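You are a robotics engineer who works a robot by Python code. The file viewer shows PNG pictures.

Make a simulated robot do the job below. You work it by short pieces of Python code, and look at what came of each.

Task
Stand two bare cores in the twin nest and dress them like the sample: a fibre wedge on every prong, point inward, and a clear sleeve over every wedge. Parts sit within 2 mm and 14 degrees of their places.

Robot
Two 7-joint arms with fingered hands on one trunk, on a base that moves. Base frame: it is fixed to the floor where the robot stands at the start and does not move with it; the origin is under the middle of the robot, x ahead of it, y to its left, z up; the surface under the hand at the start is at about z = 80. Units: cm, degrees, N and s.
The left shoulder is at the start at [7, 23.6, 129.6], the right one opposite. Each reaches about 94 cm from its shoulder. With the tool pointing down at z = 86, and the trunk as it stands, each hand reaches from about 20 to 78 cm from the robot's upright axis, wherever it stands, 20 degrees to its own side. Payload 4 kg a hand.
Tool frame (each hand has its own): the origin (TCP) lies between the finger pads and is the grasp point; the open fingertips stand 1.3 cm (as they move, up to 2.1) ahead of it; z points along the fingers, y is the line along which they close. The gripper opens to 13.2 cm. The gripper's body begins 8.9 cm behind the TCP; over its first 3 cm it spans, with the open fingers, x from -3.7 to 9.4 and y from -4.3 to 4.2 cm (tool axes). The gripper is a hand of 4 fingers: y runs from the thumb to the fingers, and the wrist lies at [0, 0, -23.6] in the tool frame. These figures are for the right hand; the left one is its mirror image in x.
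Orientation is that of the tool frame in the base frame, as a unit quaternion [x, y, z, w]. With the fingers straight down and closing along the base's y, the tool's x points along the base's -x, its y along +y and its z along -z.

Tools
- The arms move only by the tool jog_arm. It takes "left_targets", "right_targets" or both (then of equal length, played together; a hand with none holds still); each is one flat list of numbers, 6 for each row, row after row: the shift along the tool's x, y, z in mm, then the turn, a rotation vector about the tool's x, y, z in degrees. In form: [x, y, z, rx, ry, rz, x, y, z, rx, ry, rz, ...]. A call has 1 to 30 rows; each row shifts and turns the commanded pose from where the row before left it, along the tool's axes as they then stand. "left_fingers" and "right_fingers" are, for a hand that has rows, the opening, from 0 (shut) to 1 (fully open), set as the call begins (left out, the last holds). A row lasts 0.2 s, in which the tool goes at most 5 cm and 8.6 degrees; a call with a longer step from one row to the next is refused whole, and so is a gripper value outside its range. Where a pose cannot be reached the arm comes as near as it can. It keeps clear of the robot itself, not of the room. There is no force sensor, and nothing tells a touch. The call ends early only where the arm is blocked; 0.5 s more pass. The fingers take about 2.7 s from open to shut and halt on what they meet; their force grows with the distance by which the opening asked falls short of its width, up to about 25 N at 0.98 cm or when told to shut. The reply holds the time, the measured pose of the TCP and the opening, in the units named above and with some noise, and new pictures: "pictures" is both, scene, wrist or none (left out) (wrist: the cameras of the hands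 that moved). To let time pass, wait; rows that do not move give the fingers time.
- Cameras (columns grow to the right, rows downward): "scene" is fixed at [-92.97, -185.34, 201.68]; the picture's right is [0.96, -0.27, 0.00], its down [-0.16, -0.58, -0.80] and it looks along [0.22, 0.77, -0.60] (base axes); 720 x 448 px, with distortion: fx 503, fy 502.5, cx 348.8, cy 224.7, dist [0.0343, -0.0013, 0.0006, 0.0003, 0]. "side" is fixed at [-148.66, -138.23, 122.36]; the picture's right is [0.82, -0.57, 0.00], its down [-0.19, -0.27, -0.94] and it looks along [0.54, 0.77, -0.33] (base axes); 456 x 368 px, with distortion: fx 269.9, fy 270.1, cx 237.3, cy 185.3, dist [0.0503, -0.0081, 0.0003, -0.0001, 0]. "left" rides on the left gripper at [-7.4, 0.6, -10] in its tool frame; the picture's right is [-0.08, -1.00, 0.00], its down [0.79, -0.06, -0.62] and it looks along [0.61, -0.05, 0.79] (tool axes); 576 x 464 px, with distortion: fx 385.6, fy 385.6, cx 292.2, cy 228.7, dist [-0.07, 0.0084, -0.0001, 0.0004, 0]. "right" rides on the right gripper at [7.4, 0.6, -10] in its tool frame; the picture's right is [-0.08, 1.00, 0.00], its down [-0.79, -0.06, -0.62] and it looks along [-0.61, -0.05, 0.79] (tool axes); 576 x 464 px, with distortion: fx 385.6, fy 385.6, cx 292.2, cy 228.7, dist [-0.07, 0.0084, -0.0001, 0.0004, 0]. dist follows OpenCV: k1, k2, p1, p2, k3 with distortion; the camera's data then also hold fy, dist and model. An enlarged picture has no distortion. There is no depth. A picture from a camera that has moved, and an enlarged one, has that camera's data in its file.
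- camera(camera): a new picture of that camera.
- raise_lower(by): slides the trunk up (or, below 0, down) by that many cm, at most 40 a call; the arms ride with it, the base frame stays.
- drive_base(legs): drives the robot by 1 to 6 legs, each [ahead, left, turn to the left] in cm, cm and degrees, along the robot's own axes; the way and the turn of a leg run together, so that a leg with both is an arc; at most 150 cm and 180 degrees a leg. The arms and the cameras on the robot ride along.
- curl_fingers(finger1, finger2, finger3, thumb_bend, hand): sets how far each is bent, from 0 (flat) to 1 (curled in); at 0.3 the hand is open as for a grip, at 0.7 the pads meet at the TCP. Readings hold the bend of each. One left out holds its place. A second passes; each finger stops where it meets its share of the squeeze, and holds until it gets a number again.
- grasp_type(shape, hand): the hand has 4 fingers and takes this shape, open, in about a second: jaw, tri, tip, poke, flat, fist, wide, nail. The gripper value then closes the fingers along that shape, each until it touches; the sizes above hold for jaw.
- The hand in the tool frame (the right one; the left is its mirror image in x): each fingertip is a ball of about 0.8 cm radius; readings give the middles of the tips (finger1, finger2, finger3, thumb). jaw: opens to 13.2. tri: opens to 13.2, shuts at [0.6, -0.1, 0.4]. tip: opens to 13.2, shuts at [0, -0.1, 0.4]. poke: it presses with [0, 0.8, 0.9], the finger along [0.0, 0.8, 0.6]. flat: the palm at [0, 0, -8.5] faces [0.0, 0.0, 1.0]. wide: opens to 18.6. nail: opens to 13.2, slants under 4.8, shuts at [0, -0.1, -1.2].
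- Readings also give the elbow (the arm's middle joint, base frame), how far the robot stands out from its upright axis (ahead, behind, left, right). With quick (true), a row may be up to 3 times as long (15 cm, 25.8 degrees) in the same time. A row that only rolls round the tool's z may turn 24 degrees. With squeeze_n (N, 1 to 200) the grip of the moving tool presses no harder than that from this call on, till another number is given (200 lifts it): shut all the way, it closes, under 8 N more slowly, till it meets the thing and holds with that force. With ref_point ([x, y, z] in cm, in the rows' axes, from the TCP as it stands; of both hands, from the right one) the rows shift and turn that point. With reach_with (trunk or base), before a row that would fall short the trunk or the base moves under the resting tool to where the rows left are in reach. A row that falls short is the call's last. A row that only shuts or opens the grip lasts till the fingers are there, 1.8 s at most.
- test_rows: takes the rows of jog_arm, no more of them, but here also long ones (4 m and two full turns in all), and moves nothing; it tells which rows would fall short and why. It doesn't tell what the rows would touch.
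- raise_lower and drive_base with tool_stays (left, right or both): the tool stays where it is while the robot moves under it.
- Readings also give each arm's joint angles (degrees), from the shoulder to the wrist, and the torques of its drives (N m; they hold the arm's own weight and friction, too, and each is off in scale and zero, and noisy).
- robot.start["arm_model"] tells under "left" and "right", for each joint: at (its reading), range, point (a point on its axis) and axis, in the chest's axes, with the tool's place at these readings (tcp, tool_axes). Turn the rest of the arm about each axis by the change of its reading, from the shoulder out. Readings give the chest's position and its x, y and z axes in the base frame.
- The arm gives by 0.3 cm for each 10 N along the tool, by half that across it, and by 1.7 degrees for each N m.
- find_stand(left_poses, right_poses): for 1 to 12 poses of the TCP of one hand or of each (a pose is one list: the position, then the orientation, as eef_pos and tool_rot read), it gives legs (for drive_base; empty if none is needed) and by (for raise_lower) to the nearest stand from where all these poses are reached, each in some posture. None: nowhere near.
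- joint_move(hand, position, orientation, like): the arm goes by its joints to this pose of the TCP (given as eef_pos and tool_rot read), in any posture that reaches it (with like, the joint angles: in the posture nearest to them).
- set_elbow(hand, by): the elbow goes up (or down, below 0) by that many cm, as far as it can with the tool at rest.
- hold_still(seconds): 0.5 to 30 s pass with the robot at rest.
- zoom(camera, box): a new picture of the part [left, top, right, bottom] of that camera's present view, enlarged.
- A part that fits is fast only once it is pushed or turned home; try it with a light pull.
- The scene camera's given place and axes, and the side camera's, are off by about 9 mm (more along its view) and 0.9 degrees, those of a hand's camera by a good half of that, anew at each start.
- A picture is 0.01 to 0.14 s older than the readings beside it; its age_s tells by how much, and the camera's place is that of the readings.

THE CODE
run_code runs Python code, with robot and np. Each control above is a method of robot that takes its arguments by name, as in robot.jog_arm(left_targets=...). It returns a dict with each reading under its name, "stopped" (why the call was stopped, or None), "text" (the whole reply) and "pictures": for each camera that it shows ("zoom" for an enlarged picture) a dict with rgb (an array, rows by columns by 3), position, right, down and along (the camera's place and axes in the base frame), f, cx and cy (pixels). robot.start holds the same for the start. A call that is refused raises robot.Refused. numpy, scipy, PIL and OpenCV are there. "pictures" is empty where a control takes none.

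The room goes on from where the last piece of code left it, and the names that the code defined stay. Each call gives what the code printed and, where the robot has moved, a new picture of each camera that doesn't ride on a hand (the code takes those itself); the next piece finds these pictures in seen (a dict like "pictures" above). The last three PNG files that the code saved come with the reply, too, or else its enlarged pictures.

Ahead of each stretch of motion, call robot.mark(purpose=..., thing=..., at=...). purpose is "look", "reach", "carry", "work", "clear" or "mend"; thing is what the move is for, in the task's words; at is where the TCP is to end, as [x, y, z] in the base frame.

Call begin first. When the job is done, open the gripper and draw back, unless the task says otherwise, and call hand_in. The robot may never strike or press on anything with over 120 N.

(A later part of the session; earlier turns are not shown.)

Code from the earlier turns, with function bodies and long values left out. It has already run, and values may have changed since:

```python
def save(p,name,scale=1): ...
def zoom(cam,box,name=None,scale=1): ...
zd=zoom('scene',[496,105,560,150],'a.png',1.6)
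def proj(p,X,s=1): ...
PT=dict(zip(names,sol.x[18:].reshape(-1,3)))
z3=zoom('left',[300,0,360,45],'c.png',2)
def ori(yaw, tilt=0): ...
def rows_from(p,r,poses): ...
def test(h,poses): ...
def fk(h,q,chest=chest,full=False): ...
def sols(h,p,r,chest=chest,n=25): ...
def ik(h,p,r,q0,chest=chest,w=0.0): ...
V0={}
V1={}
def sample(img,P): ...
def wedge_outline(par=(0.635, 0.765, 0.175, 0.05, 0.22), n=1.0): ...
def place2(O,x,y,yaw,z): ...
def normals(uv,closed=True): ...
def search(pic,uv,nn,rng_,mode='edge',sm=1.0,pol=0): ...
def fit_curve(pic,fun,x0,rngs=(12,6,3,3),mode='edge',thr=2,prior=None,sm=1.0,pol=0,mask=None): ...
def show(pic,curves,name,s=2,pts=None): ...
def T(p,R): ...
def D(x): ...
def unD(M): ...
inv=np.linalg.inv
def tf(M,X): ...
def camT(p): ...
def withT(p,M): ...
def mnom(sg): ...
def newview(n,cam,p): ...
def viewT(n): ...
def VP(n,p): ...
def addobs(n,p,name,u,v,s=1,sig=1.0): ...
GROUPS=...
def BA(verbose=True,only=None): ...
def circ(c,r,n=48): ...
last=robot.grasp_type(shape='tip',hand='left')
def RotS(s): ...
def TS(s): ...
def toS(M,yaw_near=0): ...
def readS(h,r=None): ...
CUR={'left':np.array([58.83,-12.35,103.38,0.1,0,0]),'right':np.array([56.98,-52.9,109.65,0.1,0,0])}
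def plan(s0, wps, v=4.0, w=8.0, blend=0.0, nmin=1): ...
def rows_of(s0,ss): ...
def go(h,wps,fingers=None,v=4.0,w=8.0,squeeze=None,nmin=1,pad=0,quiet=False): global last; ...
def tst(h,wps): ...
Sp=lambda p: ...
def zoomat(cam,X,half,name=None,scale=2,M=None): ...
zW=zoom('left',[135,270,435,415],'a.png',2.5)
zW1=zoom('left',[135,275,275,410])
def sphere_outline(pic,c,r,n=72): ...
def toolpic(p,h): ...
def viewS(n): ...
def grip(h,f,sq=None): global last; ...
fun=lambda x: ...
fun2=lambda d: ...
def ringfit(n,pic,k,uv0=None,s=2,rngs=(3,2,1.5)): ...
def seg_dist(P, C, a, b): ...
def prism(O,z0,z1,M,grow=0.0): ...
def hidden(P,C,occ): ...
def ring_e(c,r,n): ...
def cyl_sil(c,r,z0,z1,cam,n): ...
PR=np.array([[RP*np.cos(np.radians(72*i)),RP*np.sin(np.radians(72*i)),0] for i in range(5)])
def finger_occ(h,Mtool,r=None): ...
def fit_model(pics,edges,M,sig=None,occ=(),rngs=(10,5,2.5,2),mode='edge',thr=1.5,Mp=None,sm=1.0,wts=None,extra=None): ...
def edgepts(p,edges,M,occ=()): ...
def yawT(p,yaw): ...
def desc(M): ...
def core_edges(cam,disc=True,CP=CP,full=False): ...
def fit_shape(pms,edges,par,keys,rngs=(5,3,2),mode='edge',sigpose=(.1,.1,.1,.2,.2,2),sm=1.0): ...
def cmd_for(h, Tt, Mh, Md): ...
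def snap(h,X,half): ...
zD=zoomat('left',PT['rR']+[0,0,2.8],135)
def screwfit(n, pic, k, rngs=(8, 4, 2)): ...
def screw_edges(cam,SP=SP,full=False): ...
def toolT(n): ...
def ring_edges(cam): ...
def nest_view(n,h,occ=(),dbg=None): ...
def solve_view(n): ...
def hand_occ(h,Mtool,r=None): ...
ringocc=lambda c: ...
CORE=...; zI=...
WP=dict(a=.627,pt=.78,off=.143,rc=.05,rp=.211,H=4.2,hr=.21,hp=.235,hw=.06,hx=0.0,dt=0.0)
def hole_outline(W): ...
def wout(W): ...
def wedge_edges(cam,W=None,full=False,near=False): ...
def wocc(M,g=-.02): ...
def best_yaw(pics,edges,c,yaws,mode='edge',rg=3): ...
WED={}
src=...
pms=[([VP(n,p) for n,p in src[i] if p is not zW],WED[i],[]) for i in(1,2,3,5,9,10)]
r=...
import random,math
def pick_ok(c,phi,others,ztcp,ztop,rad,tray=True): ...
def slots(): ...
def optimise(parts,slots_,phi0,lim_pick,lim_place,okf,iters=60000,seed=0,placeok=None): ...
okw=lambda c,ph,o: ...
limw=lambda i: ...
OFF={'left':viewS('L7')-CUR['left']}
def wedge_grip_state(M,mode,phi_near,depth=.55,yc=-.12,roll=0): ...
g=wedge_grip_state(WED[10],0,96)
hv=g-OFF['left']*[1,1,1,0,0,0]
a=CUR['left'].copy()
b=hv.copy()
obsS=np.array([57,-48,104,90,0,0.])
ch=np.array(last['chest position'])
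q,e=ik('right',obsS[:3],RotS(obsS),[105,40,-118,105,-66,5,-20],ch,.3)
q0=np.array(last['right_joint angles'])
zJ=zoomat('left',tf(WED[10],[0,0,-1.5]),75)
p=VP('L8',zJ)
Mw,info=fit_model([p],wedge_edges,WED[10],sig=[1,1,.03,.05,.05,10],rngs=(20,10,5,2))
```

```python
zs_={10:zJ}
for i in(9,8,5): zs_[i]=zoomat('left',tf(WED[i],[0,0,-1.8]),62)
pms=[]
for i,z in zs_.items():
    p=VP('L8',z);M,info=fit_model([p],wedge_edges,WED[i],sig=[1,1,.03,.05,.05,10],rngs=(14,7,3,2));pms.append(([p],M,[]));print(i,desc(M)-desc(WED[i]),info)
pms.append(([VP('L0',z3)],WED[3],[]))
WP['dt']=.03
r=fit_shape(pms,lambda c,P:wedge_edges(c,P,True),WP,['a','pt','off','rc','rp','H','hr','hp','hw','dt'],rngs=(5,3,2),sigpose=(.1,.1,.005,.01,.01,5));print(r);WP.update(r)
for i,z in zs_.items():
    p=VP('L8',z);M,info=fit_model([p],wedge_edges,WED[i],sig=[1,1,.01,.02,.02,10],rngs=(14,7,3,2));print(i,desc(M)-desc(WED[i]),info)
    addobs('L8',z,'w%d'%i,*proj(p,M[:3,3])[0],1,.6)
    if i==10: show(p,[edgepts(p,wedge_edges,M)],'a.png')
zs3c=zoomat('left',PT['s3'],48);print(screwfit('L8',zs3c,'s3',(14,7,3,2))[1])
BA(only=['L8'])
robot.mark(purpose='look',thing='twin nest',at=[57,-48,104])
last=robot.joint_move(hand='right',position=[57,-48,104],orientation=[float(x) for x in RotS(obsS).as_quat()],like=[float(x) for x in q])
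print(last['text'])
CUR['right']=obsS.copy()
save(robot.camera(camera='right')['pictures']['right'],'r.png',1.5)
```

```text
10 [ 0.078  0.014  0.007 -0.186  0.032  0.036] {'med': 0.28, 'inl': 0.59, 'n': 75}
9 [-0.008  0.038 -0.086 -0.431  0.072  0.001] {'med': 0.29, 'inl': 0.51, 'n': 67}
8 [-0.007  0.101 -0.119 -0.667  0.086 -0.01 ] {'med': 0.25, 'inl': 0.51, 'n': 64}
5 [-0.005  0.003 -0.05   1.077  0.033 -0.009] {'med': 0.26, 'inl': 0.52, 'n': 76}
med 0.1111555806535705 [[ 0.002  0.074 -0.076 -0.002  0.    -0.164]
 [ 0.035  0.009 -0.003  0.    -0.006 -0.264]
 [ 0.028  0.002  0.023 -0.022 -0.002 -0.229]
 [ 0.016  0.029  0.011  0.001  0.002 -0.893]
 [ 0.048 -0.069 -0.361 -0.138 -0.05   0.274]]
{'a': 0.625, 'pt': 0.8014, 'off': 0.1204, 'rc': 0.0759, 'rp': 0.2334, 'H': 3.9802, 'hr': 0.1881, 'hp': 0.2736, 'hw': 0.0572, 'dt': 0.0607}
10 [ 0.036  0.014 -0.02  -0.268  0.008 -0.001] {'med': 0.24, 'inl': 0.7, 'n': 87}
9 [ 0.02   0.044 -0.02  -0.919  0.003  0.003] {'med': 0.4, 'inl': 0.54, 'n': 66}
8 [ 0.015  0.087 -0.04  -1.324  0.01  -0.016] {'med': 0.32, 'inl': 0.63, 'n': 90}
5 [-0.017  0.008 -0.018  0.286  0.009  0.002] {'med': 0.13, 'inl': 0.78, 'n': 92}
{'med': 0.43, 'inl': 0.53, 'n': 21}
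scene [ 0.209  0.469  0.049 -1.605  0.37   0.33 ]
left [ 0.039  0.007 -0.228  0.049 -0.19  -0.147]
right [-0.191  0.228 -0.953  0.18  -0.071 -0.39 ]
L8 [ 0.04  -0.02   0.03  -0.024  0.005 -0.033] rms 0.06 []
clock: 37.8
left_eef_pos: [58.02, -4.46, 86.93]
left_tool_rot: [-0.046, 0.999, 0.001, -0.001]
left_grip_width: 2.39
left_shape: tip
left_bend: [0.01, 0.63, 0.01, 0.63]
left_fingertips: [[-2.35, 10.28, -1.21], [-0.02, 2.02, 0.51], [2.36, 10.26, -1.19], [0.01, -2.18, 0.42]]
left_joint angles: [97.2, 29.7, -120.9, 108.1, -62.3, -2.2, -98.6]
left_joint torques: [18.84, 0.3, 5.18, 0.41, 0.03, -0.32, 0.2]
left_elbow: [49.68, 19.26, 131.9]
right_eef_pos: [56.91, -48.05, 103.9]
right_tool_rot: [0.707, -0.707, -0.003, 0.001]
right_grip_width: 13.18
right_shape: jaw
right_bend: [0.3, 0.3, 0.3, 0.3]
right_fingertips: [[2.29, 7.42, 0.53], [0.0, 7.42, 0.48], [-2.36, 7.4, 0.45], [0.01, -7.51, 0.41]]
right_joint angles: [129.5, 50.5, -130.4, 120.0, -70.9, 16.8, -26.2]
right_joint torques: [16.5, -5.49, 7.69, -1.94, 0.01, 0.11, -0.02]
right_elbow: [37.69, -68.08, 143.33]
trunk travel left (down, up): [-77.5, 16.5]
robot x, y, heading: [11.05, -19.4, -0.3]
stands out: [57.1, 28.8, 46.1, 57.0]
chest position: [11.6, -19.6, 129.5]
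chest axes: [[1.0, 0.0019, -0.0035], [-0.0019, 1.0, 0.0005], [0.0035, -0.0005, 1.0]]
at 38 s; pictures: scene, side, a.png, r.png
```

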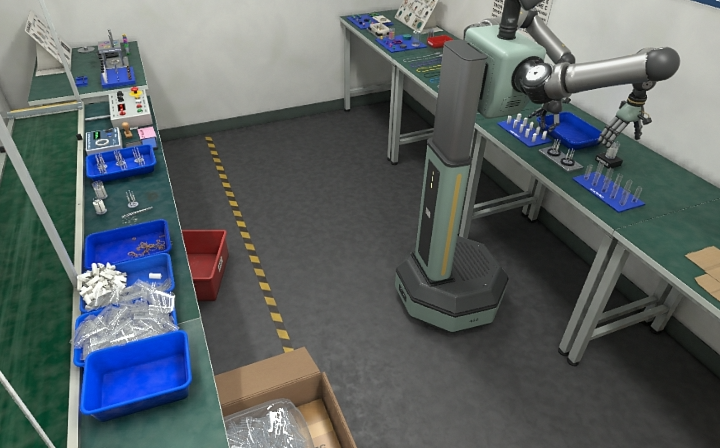

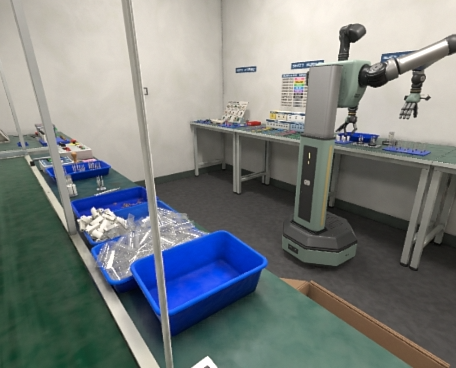

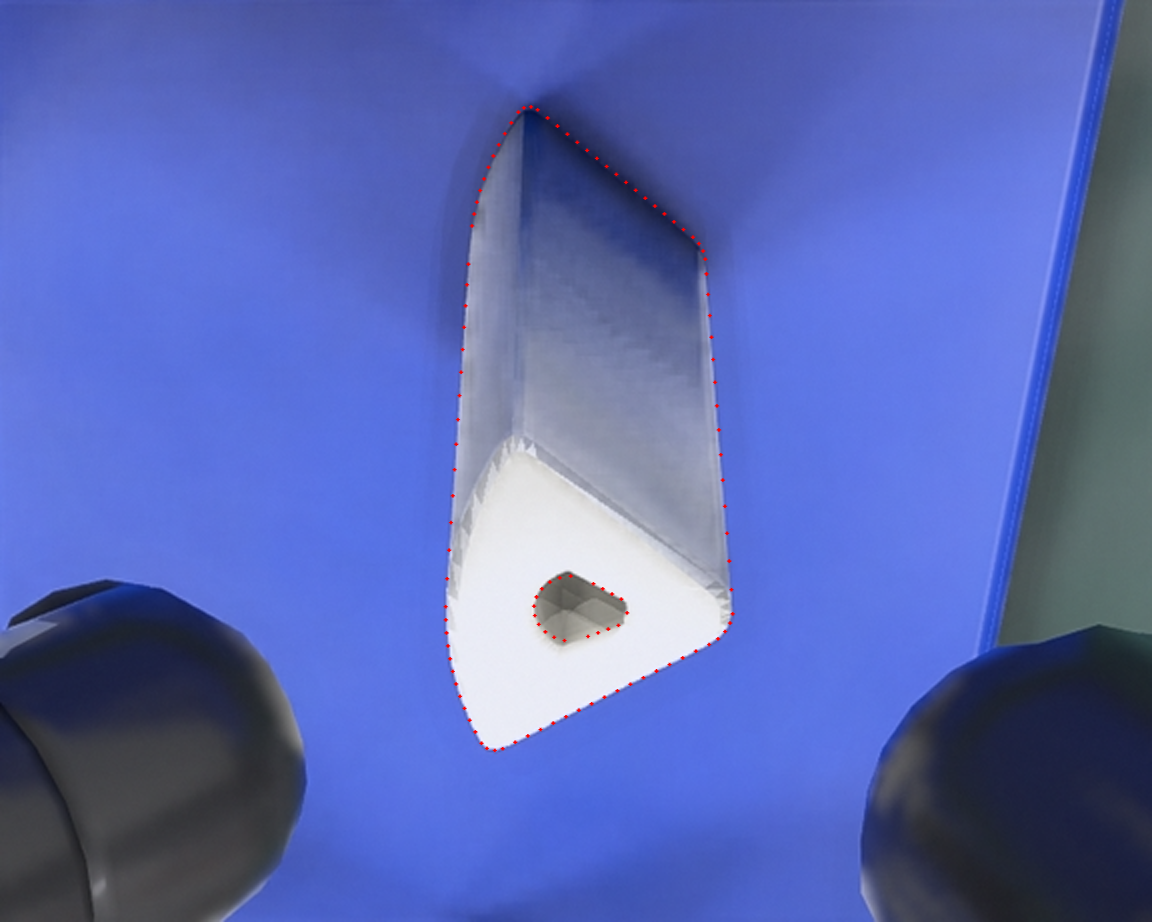

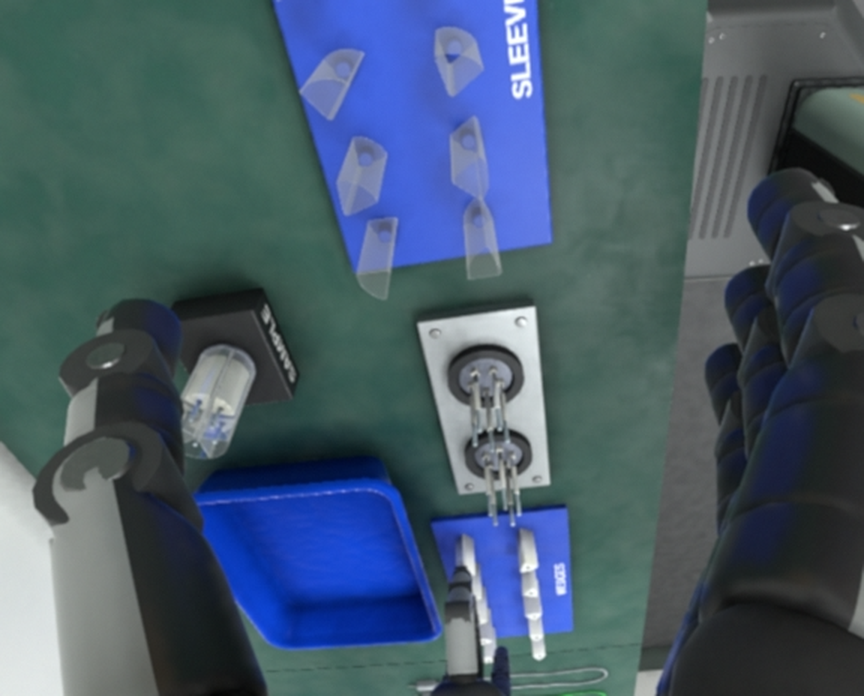

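```python
coreocc=lambda M:[('cap',tf(M,c),tf(M,c+[0,0,-6.2]),.22) for c in PR]
R2p=nest_view('R2','right',occ=coreocc(CORE['L'])+coreocc(CORE['R']))
zR=zoom('right',[270,215,390,360],'a.png',2);zP=zoom('right',[190,0,380,205],'b.png',2)
for k,(n,z) in dict(L=('L7',zI),R=('L4',zD)).items():
    p=VP(n,z);M,info=fit_model([p],lambda c:core_edges(c,False),CORE[k],sig=[1,1,.3,.02,.02,5],rngs=(5,3,2));print(k,desc(M),info)
    p2=VP('R2',zR);M2,info=fit_model([p2],lambda c:core_edges(c,False),M,sig=[1,1,.01,.02,.02,1],rngs=(5,3,2));print(k,desc(M2),info)
    for j in range(5):
        nm=k+'t%d'%j;PT[nm]=tf(M,PR[j]);addobs(n,z,nm,*proj(p,tf(M,PR[j]))[0],1,.5);addobs('R2',zR,nm,*proj(p2,tf(M2,PR[j]))[0],1,.5)
GROUPS['tn']=[k+'t%d'%j for k in'LR' for j in range(5)]
BA(only=['R2','L4','L7','R0','R1'])
print(PT['Lt0'],PT['rL'],PT['w10'],PT['p1'],PT['s1'])
print(proj(VP('R2',zP),[PT['p%d'%i] for i in(1,2,3)],2))
```

```text
R2 marks {'rL': 1.0, 'rR': 0.4, 's1': 0.5, 's2': 1.4, 's3': 0.4, 's4': 0.9} d [ 0.03  0.06  0.04 -0.    0.06  0.03]
L [ 54.332 -17.951  88.199 -21.022  -0.001  -0.016] {'med': 0.2, 'inl': 0.74, 'n': 179}
L [ 54.351 -17.943  88.199 -20.785   0.005  -0.015] {'med': 0.14, 'inl': 0.73, 'n': 170}
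R [ 55.238 -26.85   88.192  21.881   0.021   0.01 ] {'med': 0.2, 'inl': 0.76, 'n': 181}
R [ 55.268 -26.838  88.191  21.994   0.027   0.011] {'med': 0.16, 'inl': 0.74, 'n': 180}
scene [ 0.308  0.371  0.106 -1.617  0.348  0.349]
left [ 0.003 -0.028 -0.215  0.02  -0.188 -0.153]
right [-0.112  0.235 -0.918  0.225 -0.116 -0.405]
R0 [ 0.016 -0.005 -0.013 -0.027  0.022 -0.019] rms 0.58 []
R1 [-0.02  -0.005 -0.016  0.024 -0.032 -0.015] rms 0.58 []
L4 [ 0.047  0.02  -0.018 -0.009  0.027 -0.04 ] rms 0.05 []
L7 [-0.005  0.074  0.05  -0.032  0.007  0.072] rms 0.08 []
R2 [0.008 0.008 0.014 0.028 0.036 0.014] rms 0.26 []
[ 55.427 -18.322  88.189] [ 54.357 -17.911  82.309] [57.879 -4.511 84.994] [ 55.352 -39.872  82.088] [ 52.582 -31.502  81.584]
[[726.674 669.858]
 [693.884 436.949]
 [655.495 159.847]]
at 38 s; pictures: a.png, b.png
```

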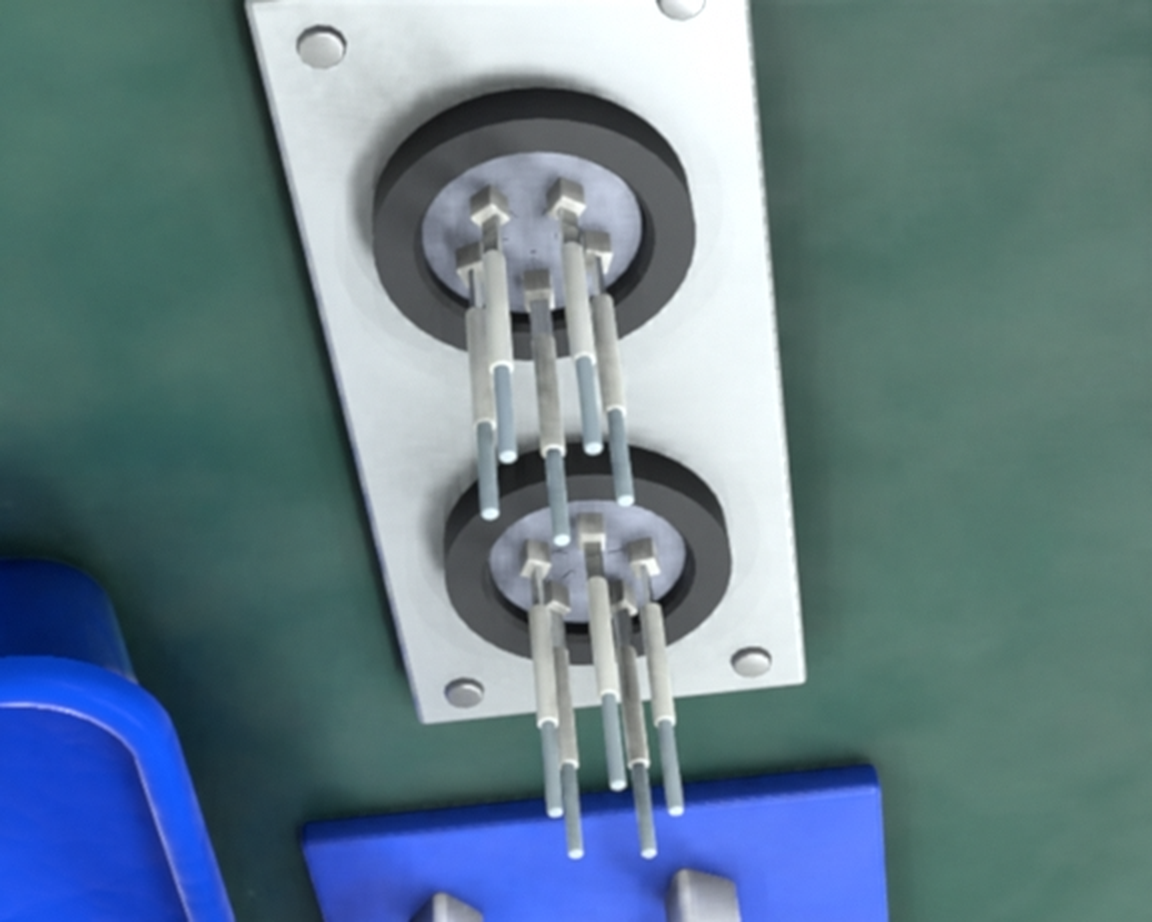

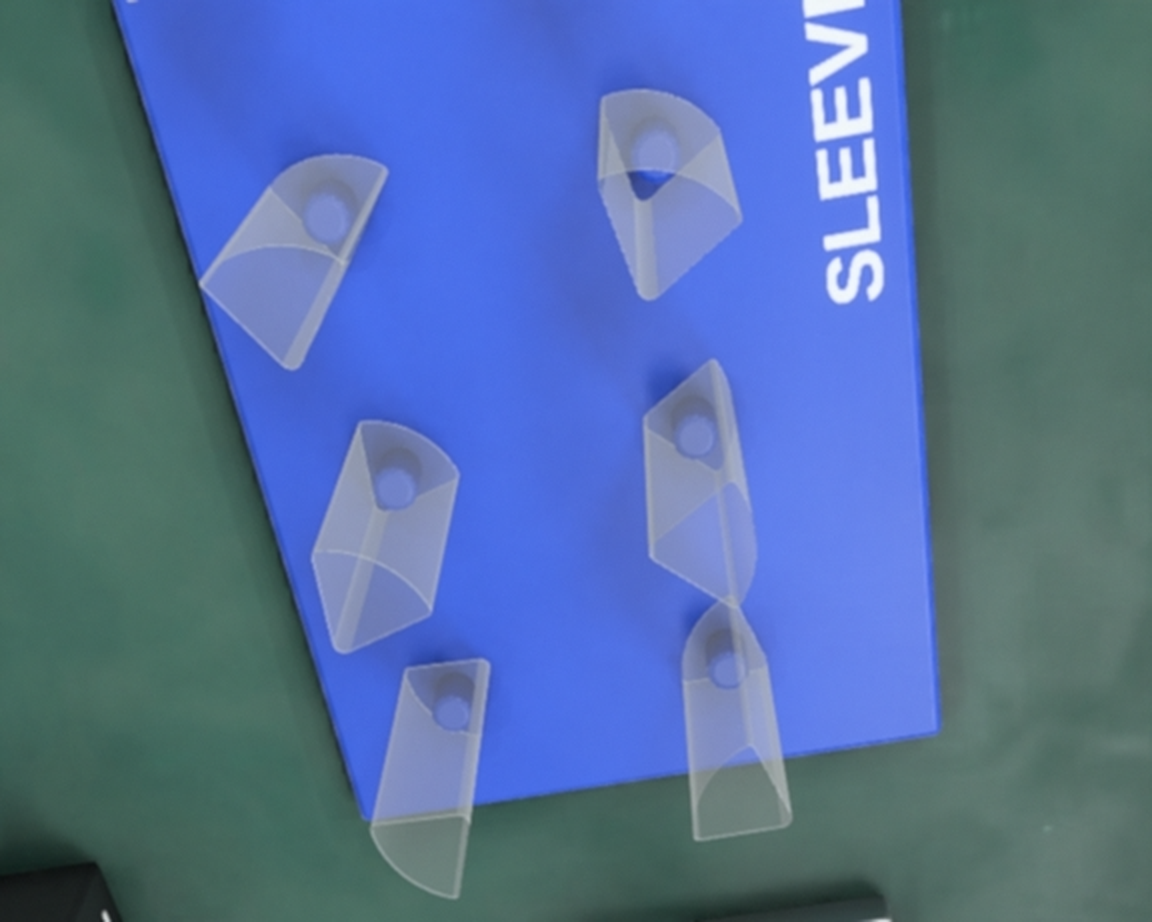

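```python
for k,a in dict(p1=(727,669),p2=(694,437),p3=(654,155)).items(): addobs('R2',zP,k,*a,2,2.5)
addobs('R2',zP,'sb1',940,733,2,3)
for k,z in dict(L=('L7',zI),R=('L4',zD)).items():
    A=np.array([PT[k+'t%d'%j] for j in range(5)]);m=A.mean(0)
    CORE[k]=yawT(m,np.degrees(np.angle(np.sum(((A-m)@[1,1j,0])*np.exp(-1j*np.radians(72*np.arange(5)))))));print(desc(CORE[k]))
for i in WED: WED[i]=yawT(PT['w%d'%i],desc(WED[i])[3])
p=VP('L8',zJ);Mw,info=fit_model([p],wedge_edges,WED[10],sig=[1,1,.01,.02,.02,10],rngs=(14,7,3,2));print(desc(Mw),info)
Tt=toolT('L8');g=wedge_grip_state(Mw,0,96)
w=toS(TS(CUR['left'])@inv(Tt)@TS(g),CUR['left'][3]);print(g,w)
robot.mark(purpose='reach',thing='fibre wedge',at=[float(x) for x in g[:3]])
w0=w.copy();w0[2]+=1.3
go('left',[w0,w],v=.9)
grip('left',0,4);print(last['left_fingertips'],last['left_bend'])
zK=zoom('left',[215,115,375,285]);q=toolpic(zK,'left');Mrel=inv(TS(g))@Mw
Mrel2,info=fit_model([q],wedge_edges,Mrel,sig=[.3,.3,.3,5,5,10],occ=finger_occ('left',np.eye(4)),rngs=(20,10,5,2));print(unD(inv(Mrel)@Mrel2),info)
show(q,[edgepts(q,wedge_edges,Mrel2,finger_occ('left',np.eye(4)))],'a.png');zoomat('scene',Mw[:3,3],16,'b.png',1.2);
```

```text
[ 54.354 -17.911  88.188 -20.977   0.     -0.   ]
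[ 55.271 -26.81   88.188  21.901   0.      0.   ]
[57.867 -4.514 84.971 95.252  0.008 -0.004] {'med': 0.33, 'inl': 0.63, 'n': 82}
[57.864 -4.483 84.841  5.252  0.     0.   ] [58.037 -4.615 84.776  5.459  0.21  -0.222]
left cmd [58.04 -4.61 84.78  5.46  0.21 -0.22] read-cmd [-0.02  0.22  0.06 -0.07 -0.43  0.1 ] w 2.39 j [94.5, 29.0, -121.8, 106.0, -60.3, -4.4, -99.9] t 39.8
left width 1.01 tips [0.0, 1.28, 0.58] [0.02, -1.38, 0.28] None t 41.1
[[-2.25, 9.7, -0.73], [0.0, 1.28, 0.58], [2.32, 9.67, -0.76], [0.02, -1.38, 0.28]] [0.07, 0.67, 0.07, 0.67]
[ 0. -0.  0. -0. -0.  0.] {'med': 0.65, 'inl': 0.1, 'n': 12}
at 41 s; pictures: scene, side, a.png, b.png
```

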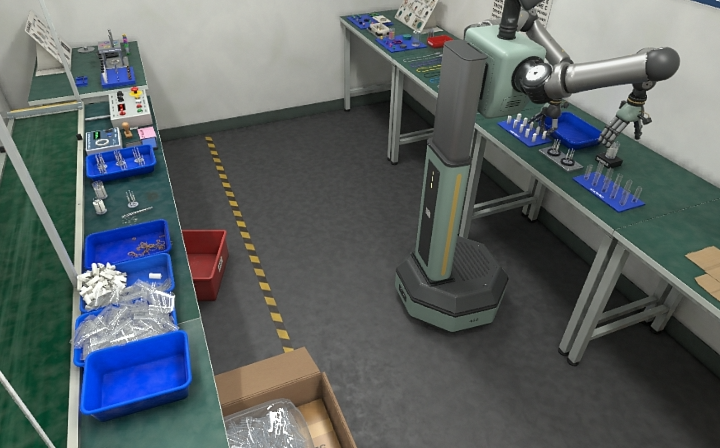

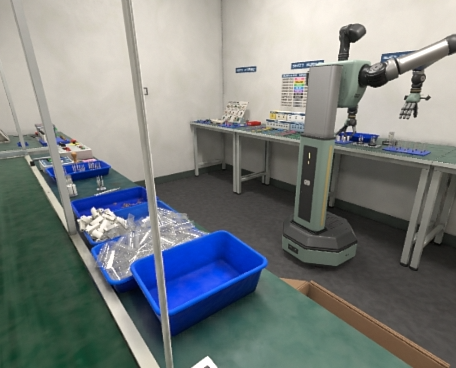

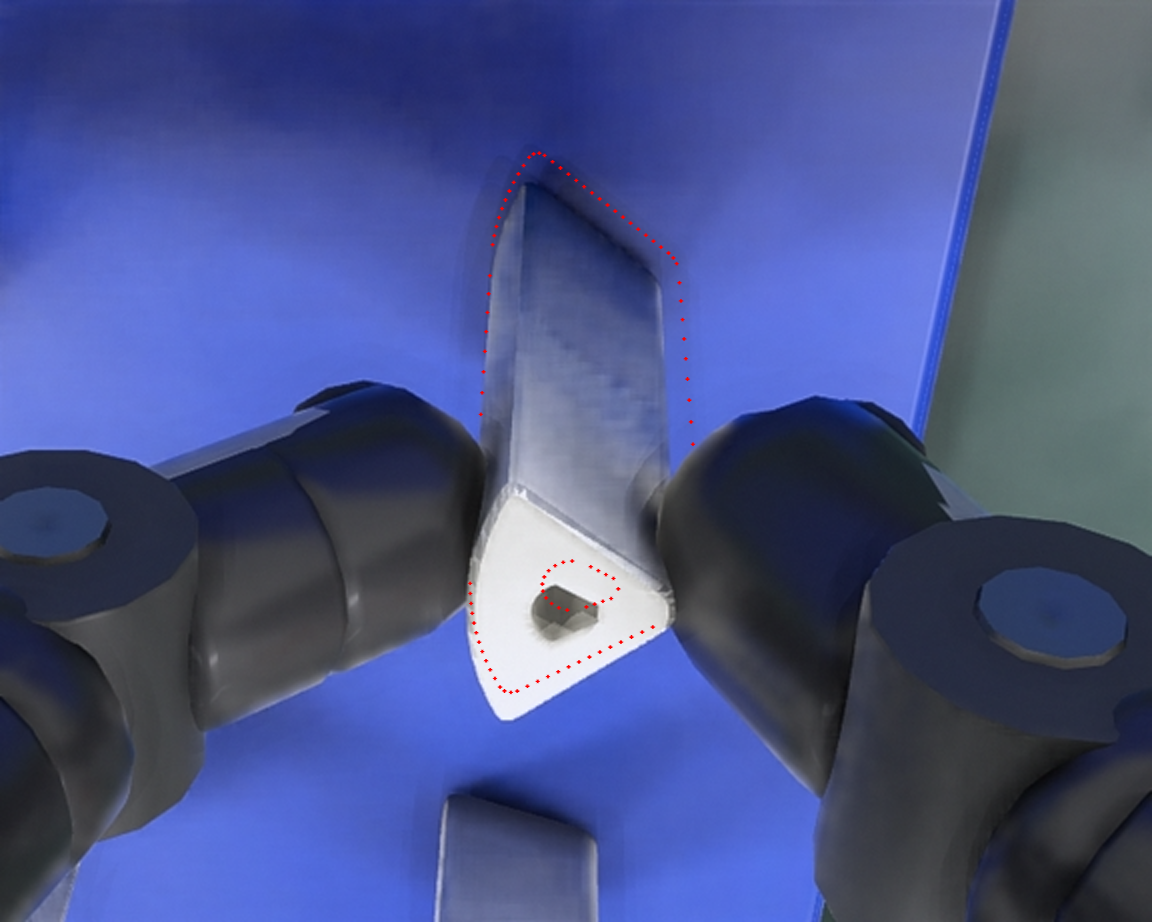

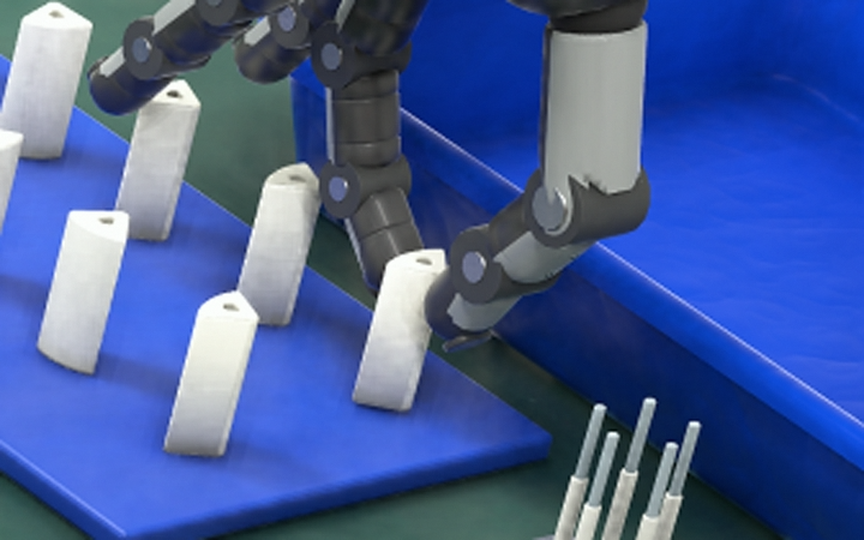

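```python
def gn(f,x,n=3,h=1e-4):
    for _ in range(n):
        r=f(x);J=np.stack([(f(x+h*e)-r)/h for e in np.eye(len(x))],1)
        dx=-np.linalg.solve(J.T@J+1e-9*np.eye(len(x)),J.T@r);x=x+dx
        if np.abs(dx).max()<1e-4: break
    return x,J
def SQ(s,c=-.08):
    M=np.eye(4);M[0,0]=1-s;M[0,3]=s*c;return M
def fit_model(pics,edges,M,sig=None,occ=(),rngs=(10,5,2.5,2),mode='edge',thr=1.5,Mp=None,sm=1.0,wts=None,extra=None,sq=0,sqs=1e-4,pol=0):
    Mp=M.copy() if Mp is None else Mp;sig=np.r_[[1,1,1,10,10,10.] if sig is None else sig,sqs];x=np.r_[unD(inv(Mp)@M),0]
    MM=lambda x:Mp@D(x)@SQ(sq+x[6])
    for rg in rngs:
        Mc=MM(x);ms=[]
        for j,p in enumerate(pics):
            C=np.array(p['position']);P,t=edges(tf(inv(Mc),C));Pw=tf(Mc,P);k=~hidden(Pw,C,occ)
            uv=proj(p,Pw);H,W_=p['rgb'].shape[:2];k&=(uv[:,0]>4)&(uv[:,0]<W_-5)&(uv[:,1]>4)&(uv[:,1]<H-5)
            if k.sum()<3: continue
            P,t,uv=P[k],t[k],uv[k];tt=proj(p,tf(Mc,P+t*1e-3))-uv;tt/=np.linalg.norm(tt,axis=1)[:,None]+1e-12;nn=np.c_[tt[:,1],-tt[:,0]]
            m,s=search(p,uv,nn,max(rg*p.get('rs',1),1.5),mode,p.get('sm',sm));ok=s>thr
            ms.append((p,P[ok],m[ok],nn[ok],len(P),1 if wts is None else wts[j]))
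        data=lambda x:np.concatenate([((proj(p,tf(MM(x),P))-m)*nn).sum(1)*w for p,P,m,nn,_,w in ms if len(P)])
        for c in(rg,rg/2.5,rg/5,rg/5):
            r=data(x);w=1/np.sqrt(1+(r/max(c,.4))**2)
            x,J=gn(lambda x:np.r_[data(x)*w,x/sig*.5,extra(Mp@D(x)) if extra else []],x,2)
    r=data(x);per=[];i=0
    for m in ms: n=len(m[1]);per.append(round(float((np.abs(r[i:i+n])<.8).sum()/m[4]),2));i+=n
    return Mp@D(x),dict(med=round(float(np.median(np.abs(r))),2),inl=round(float((np.abs(r)<.8).sum()/sum(m[4] for m in ms)),2),n=len(r),per=per,sq=round(float(sq+x[6]),3))
fo=finger_occ('left',np.eye(4))
Mrel2,info=fit_model([q],wedge_edges,Mrel,sig=[.3,.3,.3,5,5,10],occ=fo,rngs=(20,12,6,3,2),sq=.1,sqs=.1);print(unD(inv(Mrel)@Mrel2),info)
show(q,[edgepts(q,wedge_edges,Mrel2@SQ(info['sq']),fo)],'a.png');print(Mrel2[:3,3],(TS(readS('left'))@Mrel2)[:3,3],Mw[:3,3])
```

```text
[0.097 0.045 0.212 0.338 0.595 2.162] {'med': 0.29, 'inl': 0.58, 'n': 63, 'per': [0.58], 'sq': 0.115}
[ 0.045  0.065 -0.342] [57.978 -4.341 85.213] [57.867 -4.514 84.971]
at 41 s; pictures: a.png
```

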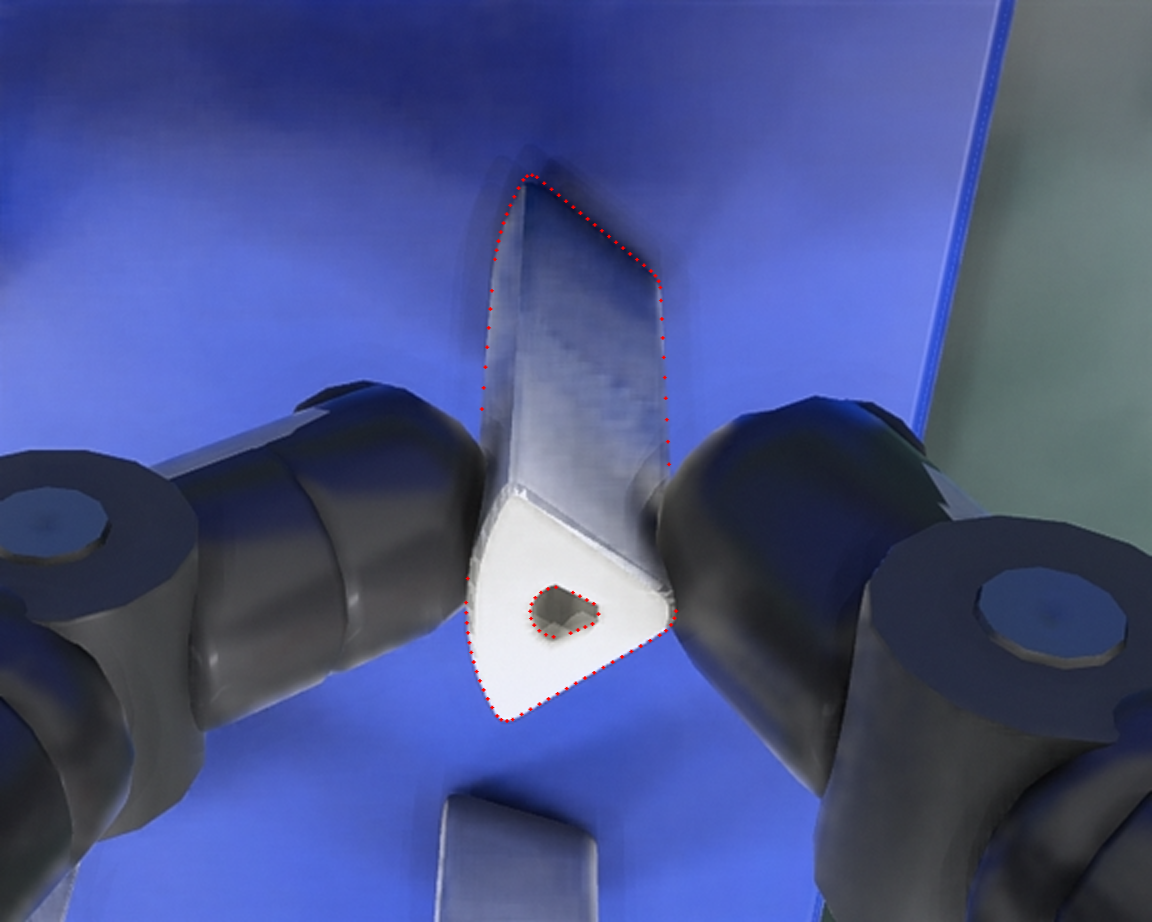

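```python
def slotM(k,j,ztop):
    M=CORE[k]@yawT(PR[j],72*j);M[2,3]=ztop;return M
ZT=CORE['L'][2,3]
OFFN=np.array([-.14,.1,.06,0,-.15,.25])
Md=slotM('L',2,ZT+4.0+.55);tg=toS(Md@inv(Mrel2),33);print(tg);tg-=OFFN
a=CUR['left'].copy();a[2]+=3;b=a.copy();b[:4]+=[-.3,-1,3.2,2];c=tg.copy();c[:4]+=[.9,3,.7,-3]
robot.mark(purpose='carry',thing='fibre wedge',at=[float(tg[0]),float(tg[1]),89.7])
go('left',[a,b,c,tg],v=[1.0,2.5,3,1.5],squeeze=2.5,pad=2);print(last['left_fingertips'])
Tt=TS(CUR['left']+OFFN)
occN=lambda:coreocc(CORE['L'])+coreocc(CORE['R'])
nest_view('L9','left',occ=occN()+[wocc(Tt@Mrel2,.1)]);Tt=toolT('L9');print('off',viewS('L9')-CUR['left'])
zL=zoom('left',[215,100,375,285]);zL2=zoomat('left',CORE['L'][:3,3]+[0,0,-1.5],80)
zRr=zoomat('right',Md[:3,3]+[0,0,-4],48)
save(zL,'a.png',2);save(zL2,'b.png',2);save(zRr,'c.png',2)
```

```text
[ 53.799 -16.975  92.395  30.861  -0.597  -0.334]
left cmd [ 53.94 -17.08  92.34  30.86  -0.45  -0.58] read-cmd [-0.01  0.09 -0.03 -0.12 -0.21 -0.07] w 0.87 j [100.5, 12.5, -112.9, 110.1, -68.1, 2.4, -53.4] t 43.9
[[-2.36, 9.27, -0.35], [0.0, 1.28, 0.58], [2.34, 9.61, -0.71], [0.02, -1.38, 0.28]]
L9 marks {'rL': 1.7, 'rR': 0.2, 's2': 0.8, 's3': 2.2, 's4': 0.6} d [0.   0.08 0.11 0.03 0.01 0.  ]
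off [-0.14   0.1   -0.015 -0.108 -0.101  0.079]
at 44 s; pictures: scene, side, a.png, b.png, c.png
```

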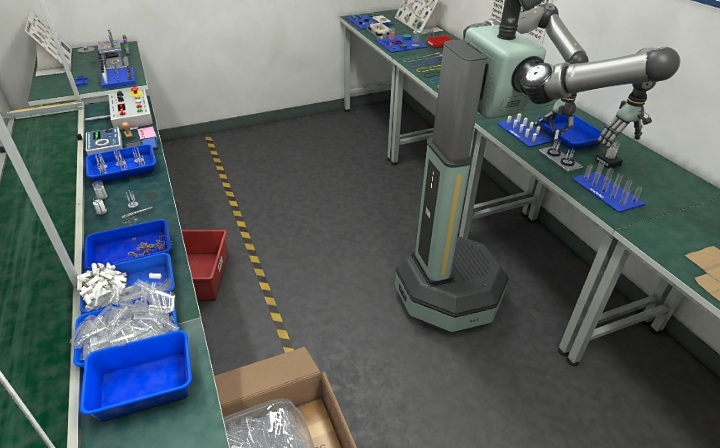

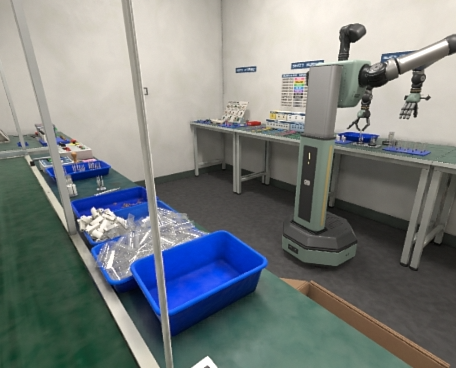

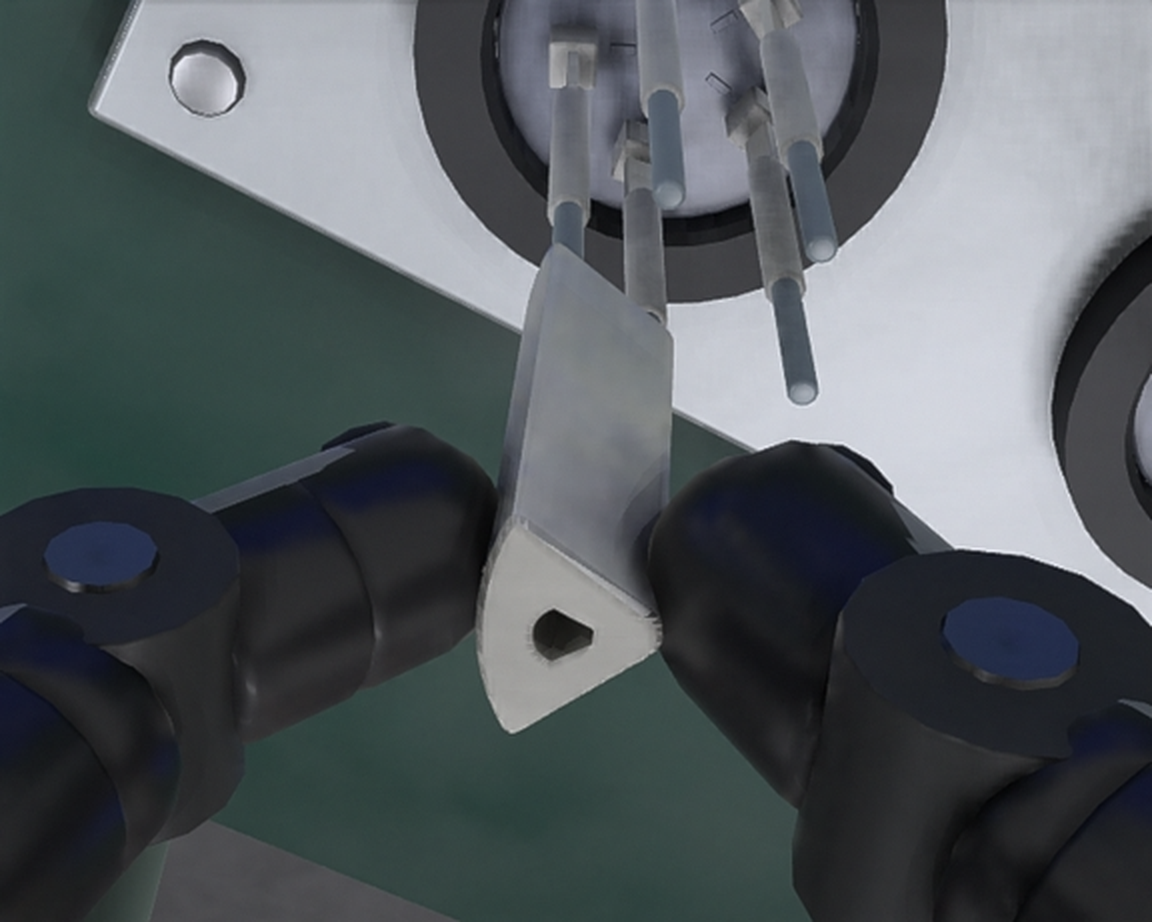

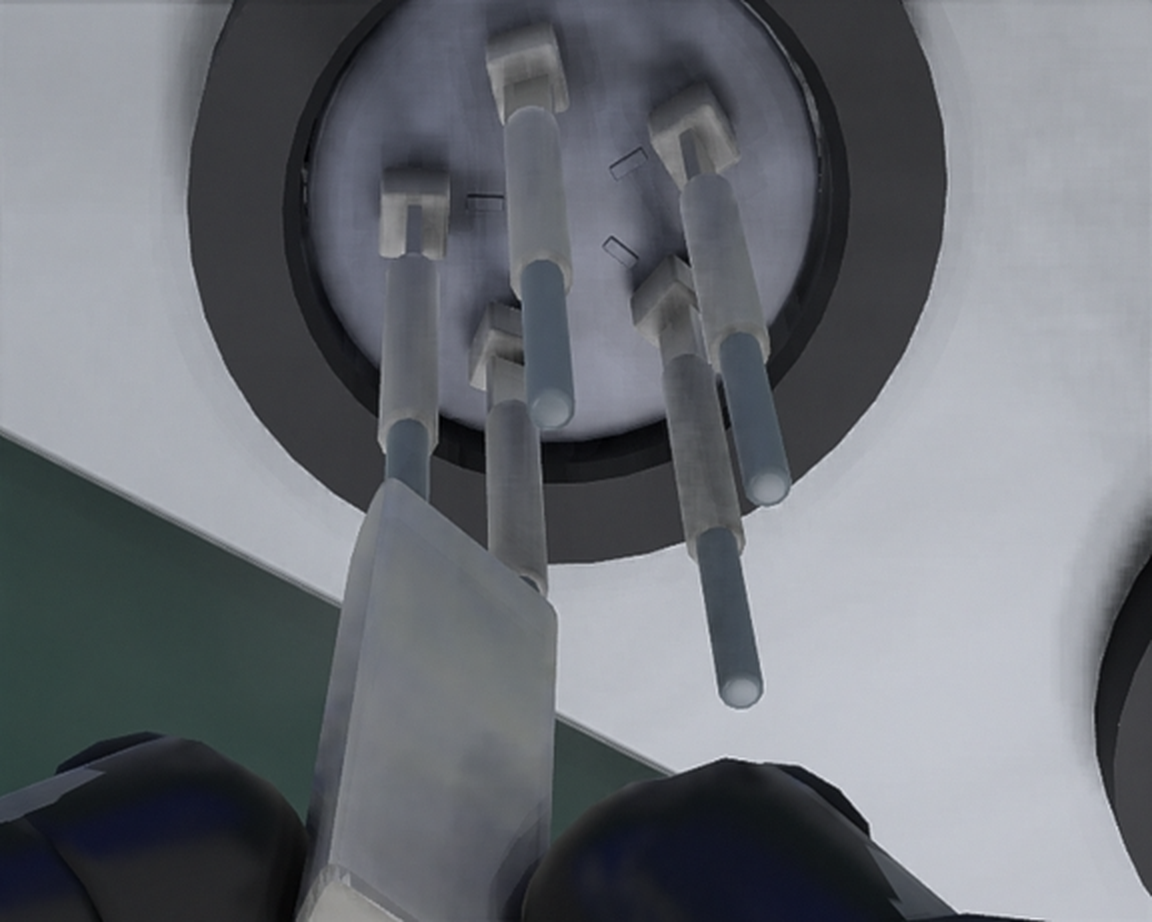

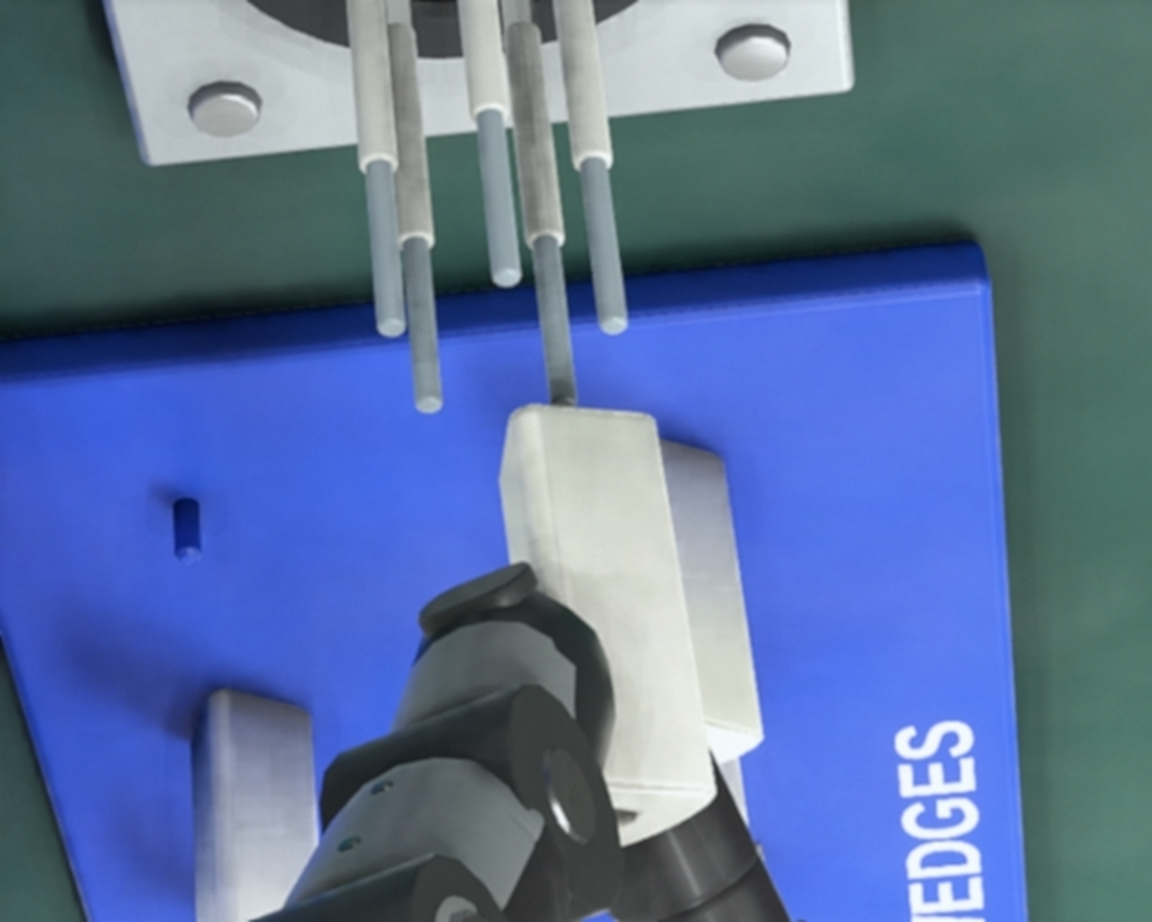

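```python
Mw0=Tt@Mrel2
lo=hand_occ('left',Tt)
nest_view('R3','right',occ=occN()+lo)
pl_=VP('L9',zL);pl2=VP('L9',zL2);pr_=VP('R3',zRr);pr_['sm']=1.5
ce=lambda c:core_edges(c,False)
for p in(pl2,pr_):
    M,info=fit_model([p],ce,CORE['L'],sig=[.2,.2,.002,.01,.01,2],occ=[wocc(Mw0,.1)]+lo,rngs=(6,3,2));print(desc(M)-desc(CORE['L']),info)
fo=finger_occ('left',Tt)
M1,i1=fit_model([pl_],wedge_edges,Mw0,sig=[.3,.3,.3,5,5,10],occ=fo,rngs=(20,12,6,3,2),sq=.12,sqs=.1);print(desc(M1),i1)
M2,i2=fit_model([pl_,pr_],wedge_edges,M1,sig=[.3,.3,.3,5,5,10],occ=lo,rngs=(12,6,3,2),sq=i1['sq'],sqs=.1);print(desc(M2),i2)
print('bottom',tf(M1,[0,0,-4]),tf(M2,[0,0,-4]),'tip',tf(CORE['L'],PR[2]),'in hand',unD(inv(Tt@Mrel2)@M2))
show(pl_,[edgepts(pl_,wedge_edges,M2@SQ(i2['sq']),fo),edgepts(pl_,ce,CORE['L'],[wocc(M2)])],'a.png');show(pr_,[edgepts(pr_,wedge_edges,M2@SQ(i2['sq']),lo),edgepts(pr_,ce,CORE['L'],[wocc(M2)])],'b.png');
```

```text
R3 marks {'rL': 0.4, 'rR': 0.4, 's2': 1.0, 's3': 1.0, 's4': 0.1} d [-0.03  0.04 -0.03  0.02 -0.01  0.03]
[ 0.009  0.014  0.     0.272 -0.001  0.001] {'med': 0.23, 'inl': 0.54, 'n': 123, 'per': [0.54], 'sq': 0.0}
[ 0.007 -0.01   0.     0.055  0.002  0.   ] {'med': 0.17, 'inl': 0.62, 'n': 127, 'per': [0.62], 'sq': 0.0}
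[ 53.64  -16.982  92.508 123.514  -1.603   2.502] {'med': 0.14, 'inl': 0.8, 'n': 87, 'per': [0.8], 'sq': 0.124}
[ 53.727 -16.916  92.642 123.818  -1.186   2.898] {'med': 0.22, 'inl': 0.57, 'n': 125, 'per': [0.71, 0.44], 'sq': 0.135}
bottom [ 53.752 -17.157  88.514] [ 53.809 -17.118  88.648] tip [ 53.727 -16.947  88.188] in hand [ 0.026 -0.017 -0.021  0.771  3.018  0.892]
at 44 s; pictures: a.png, b.png
```

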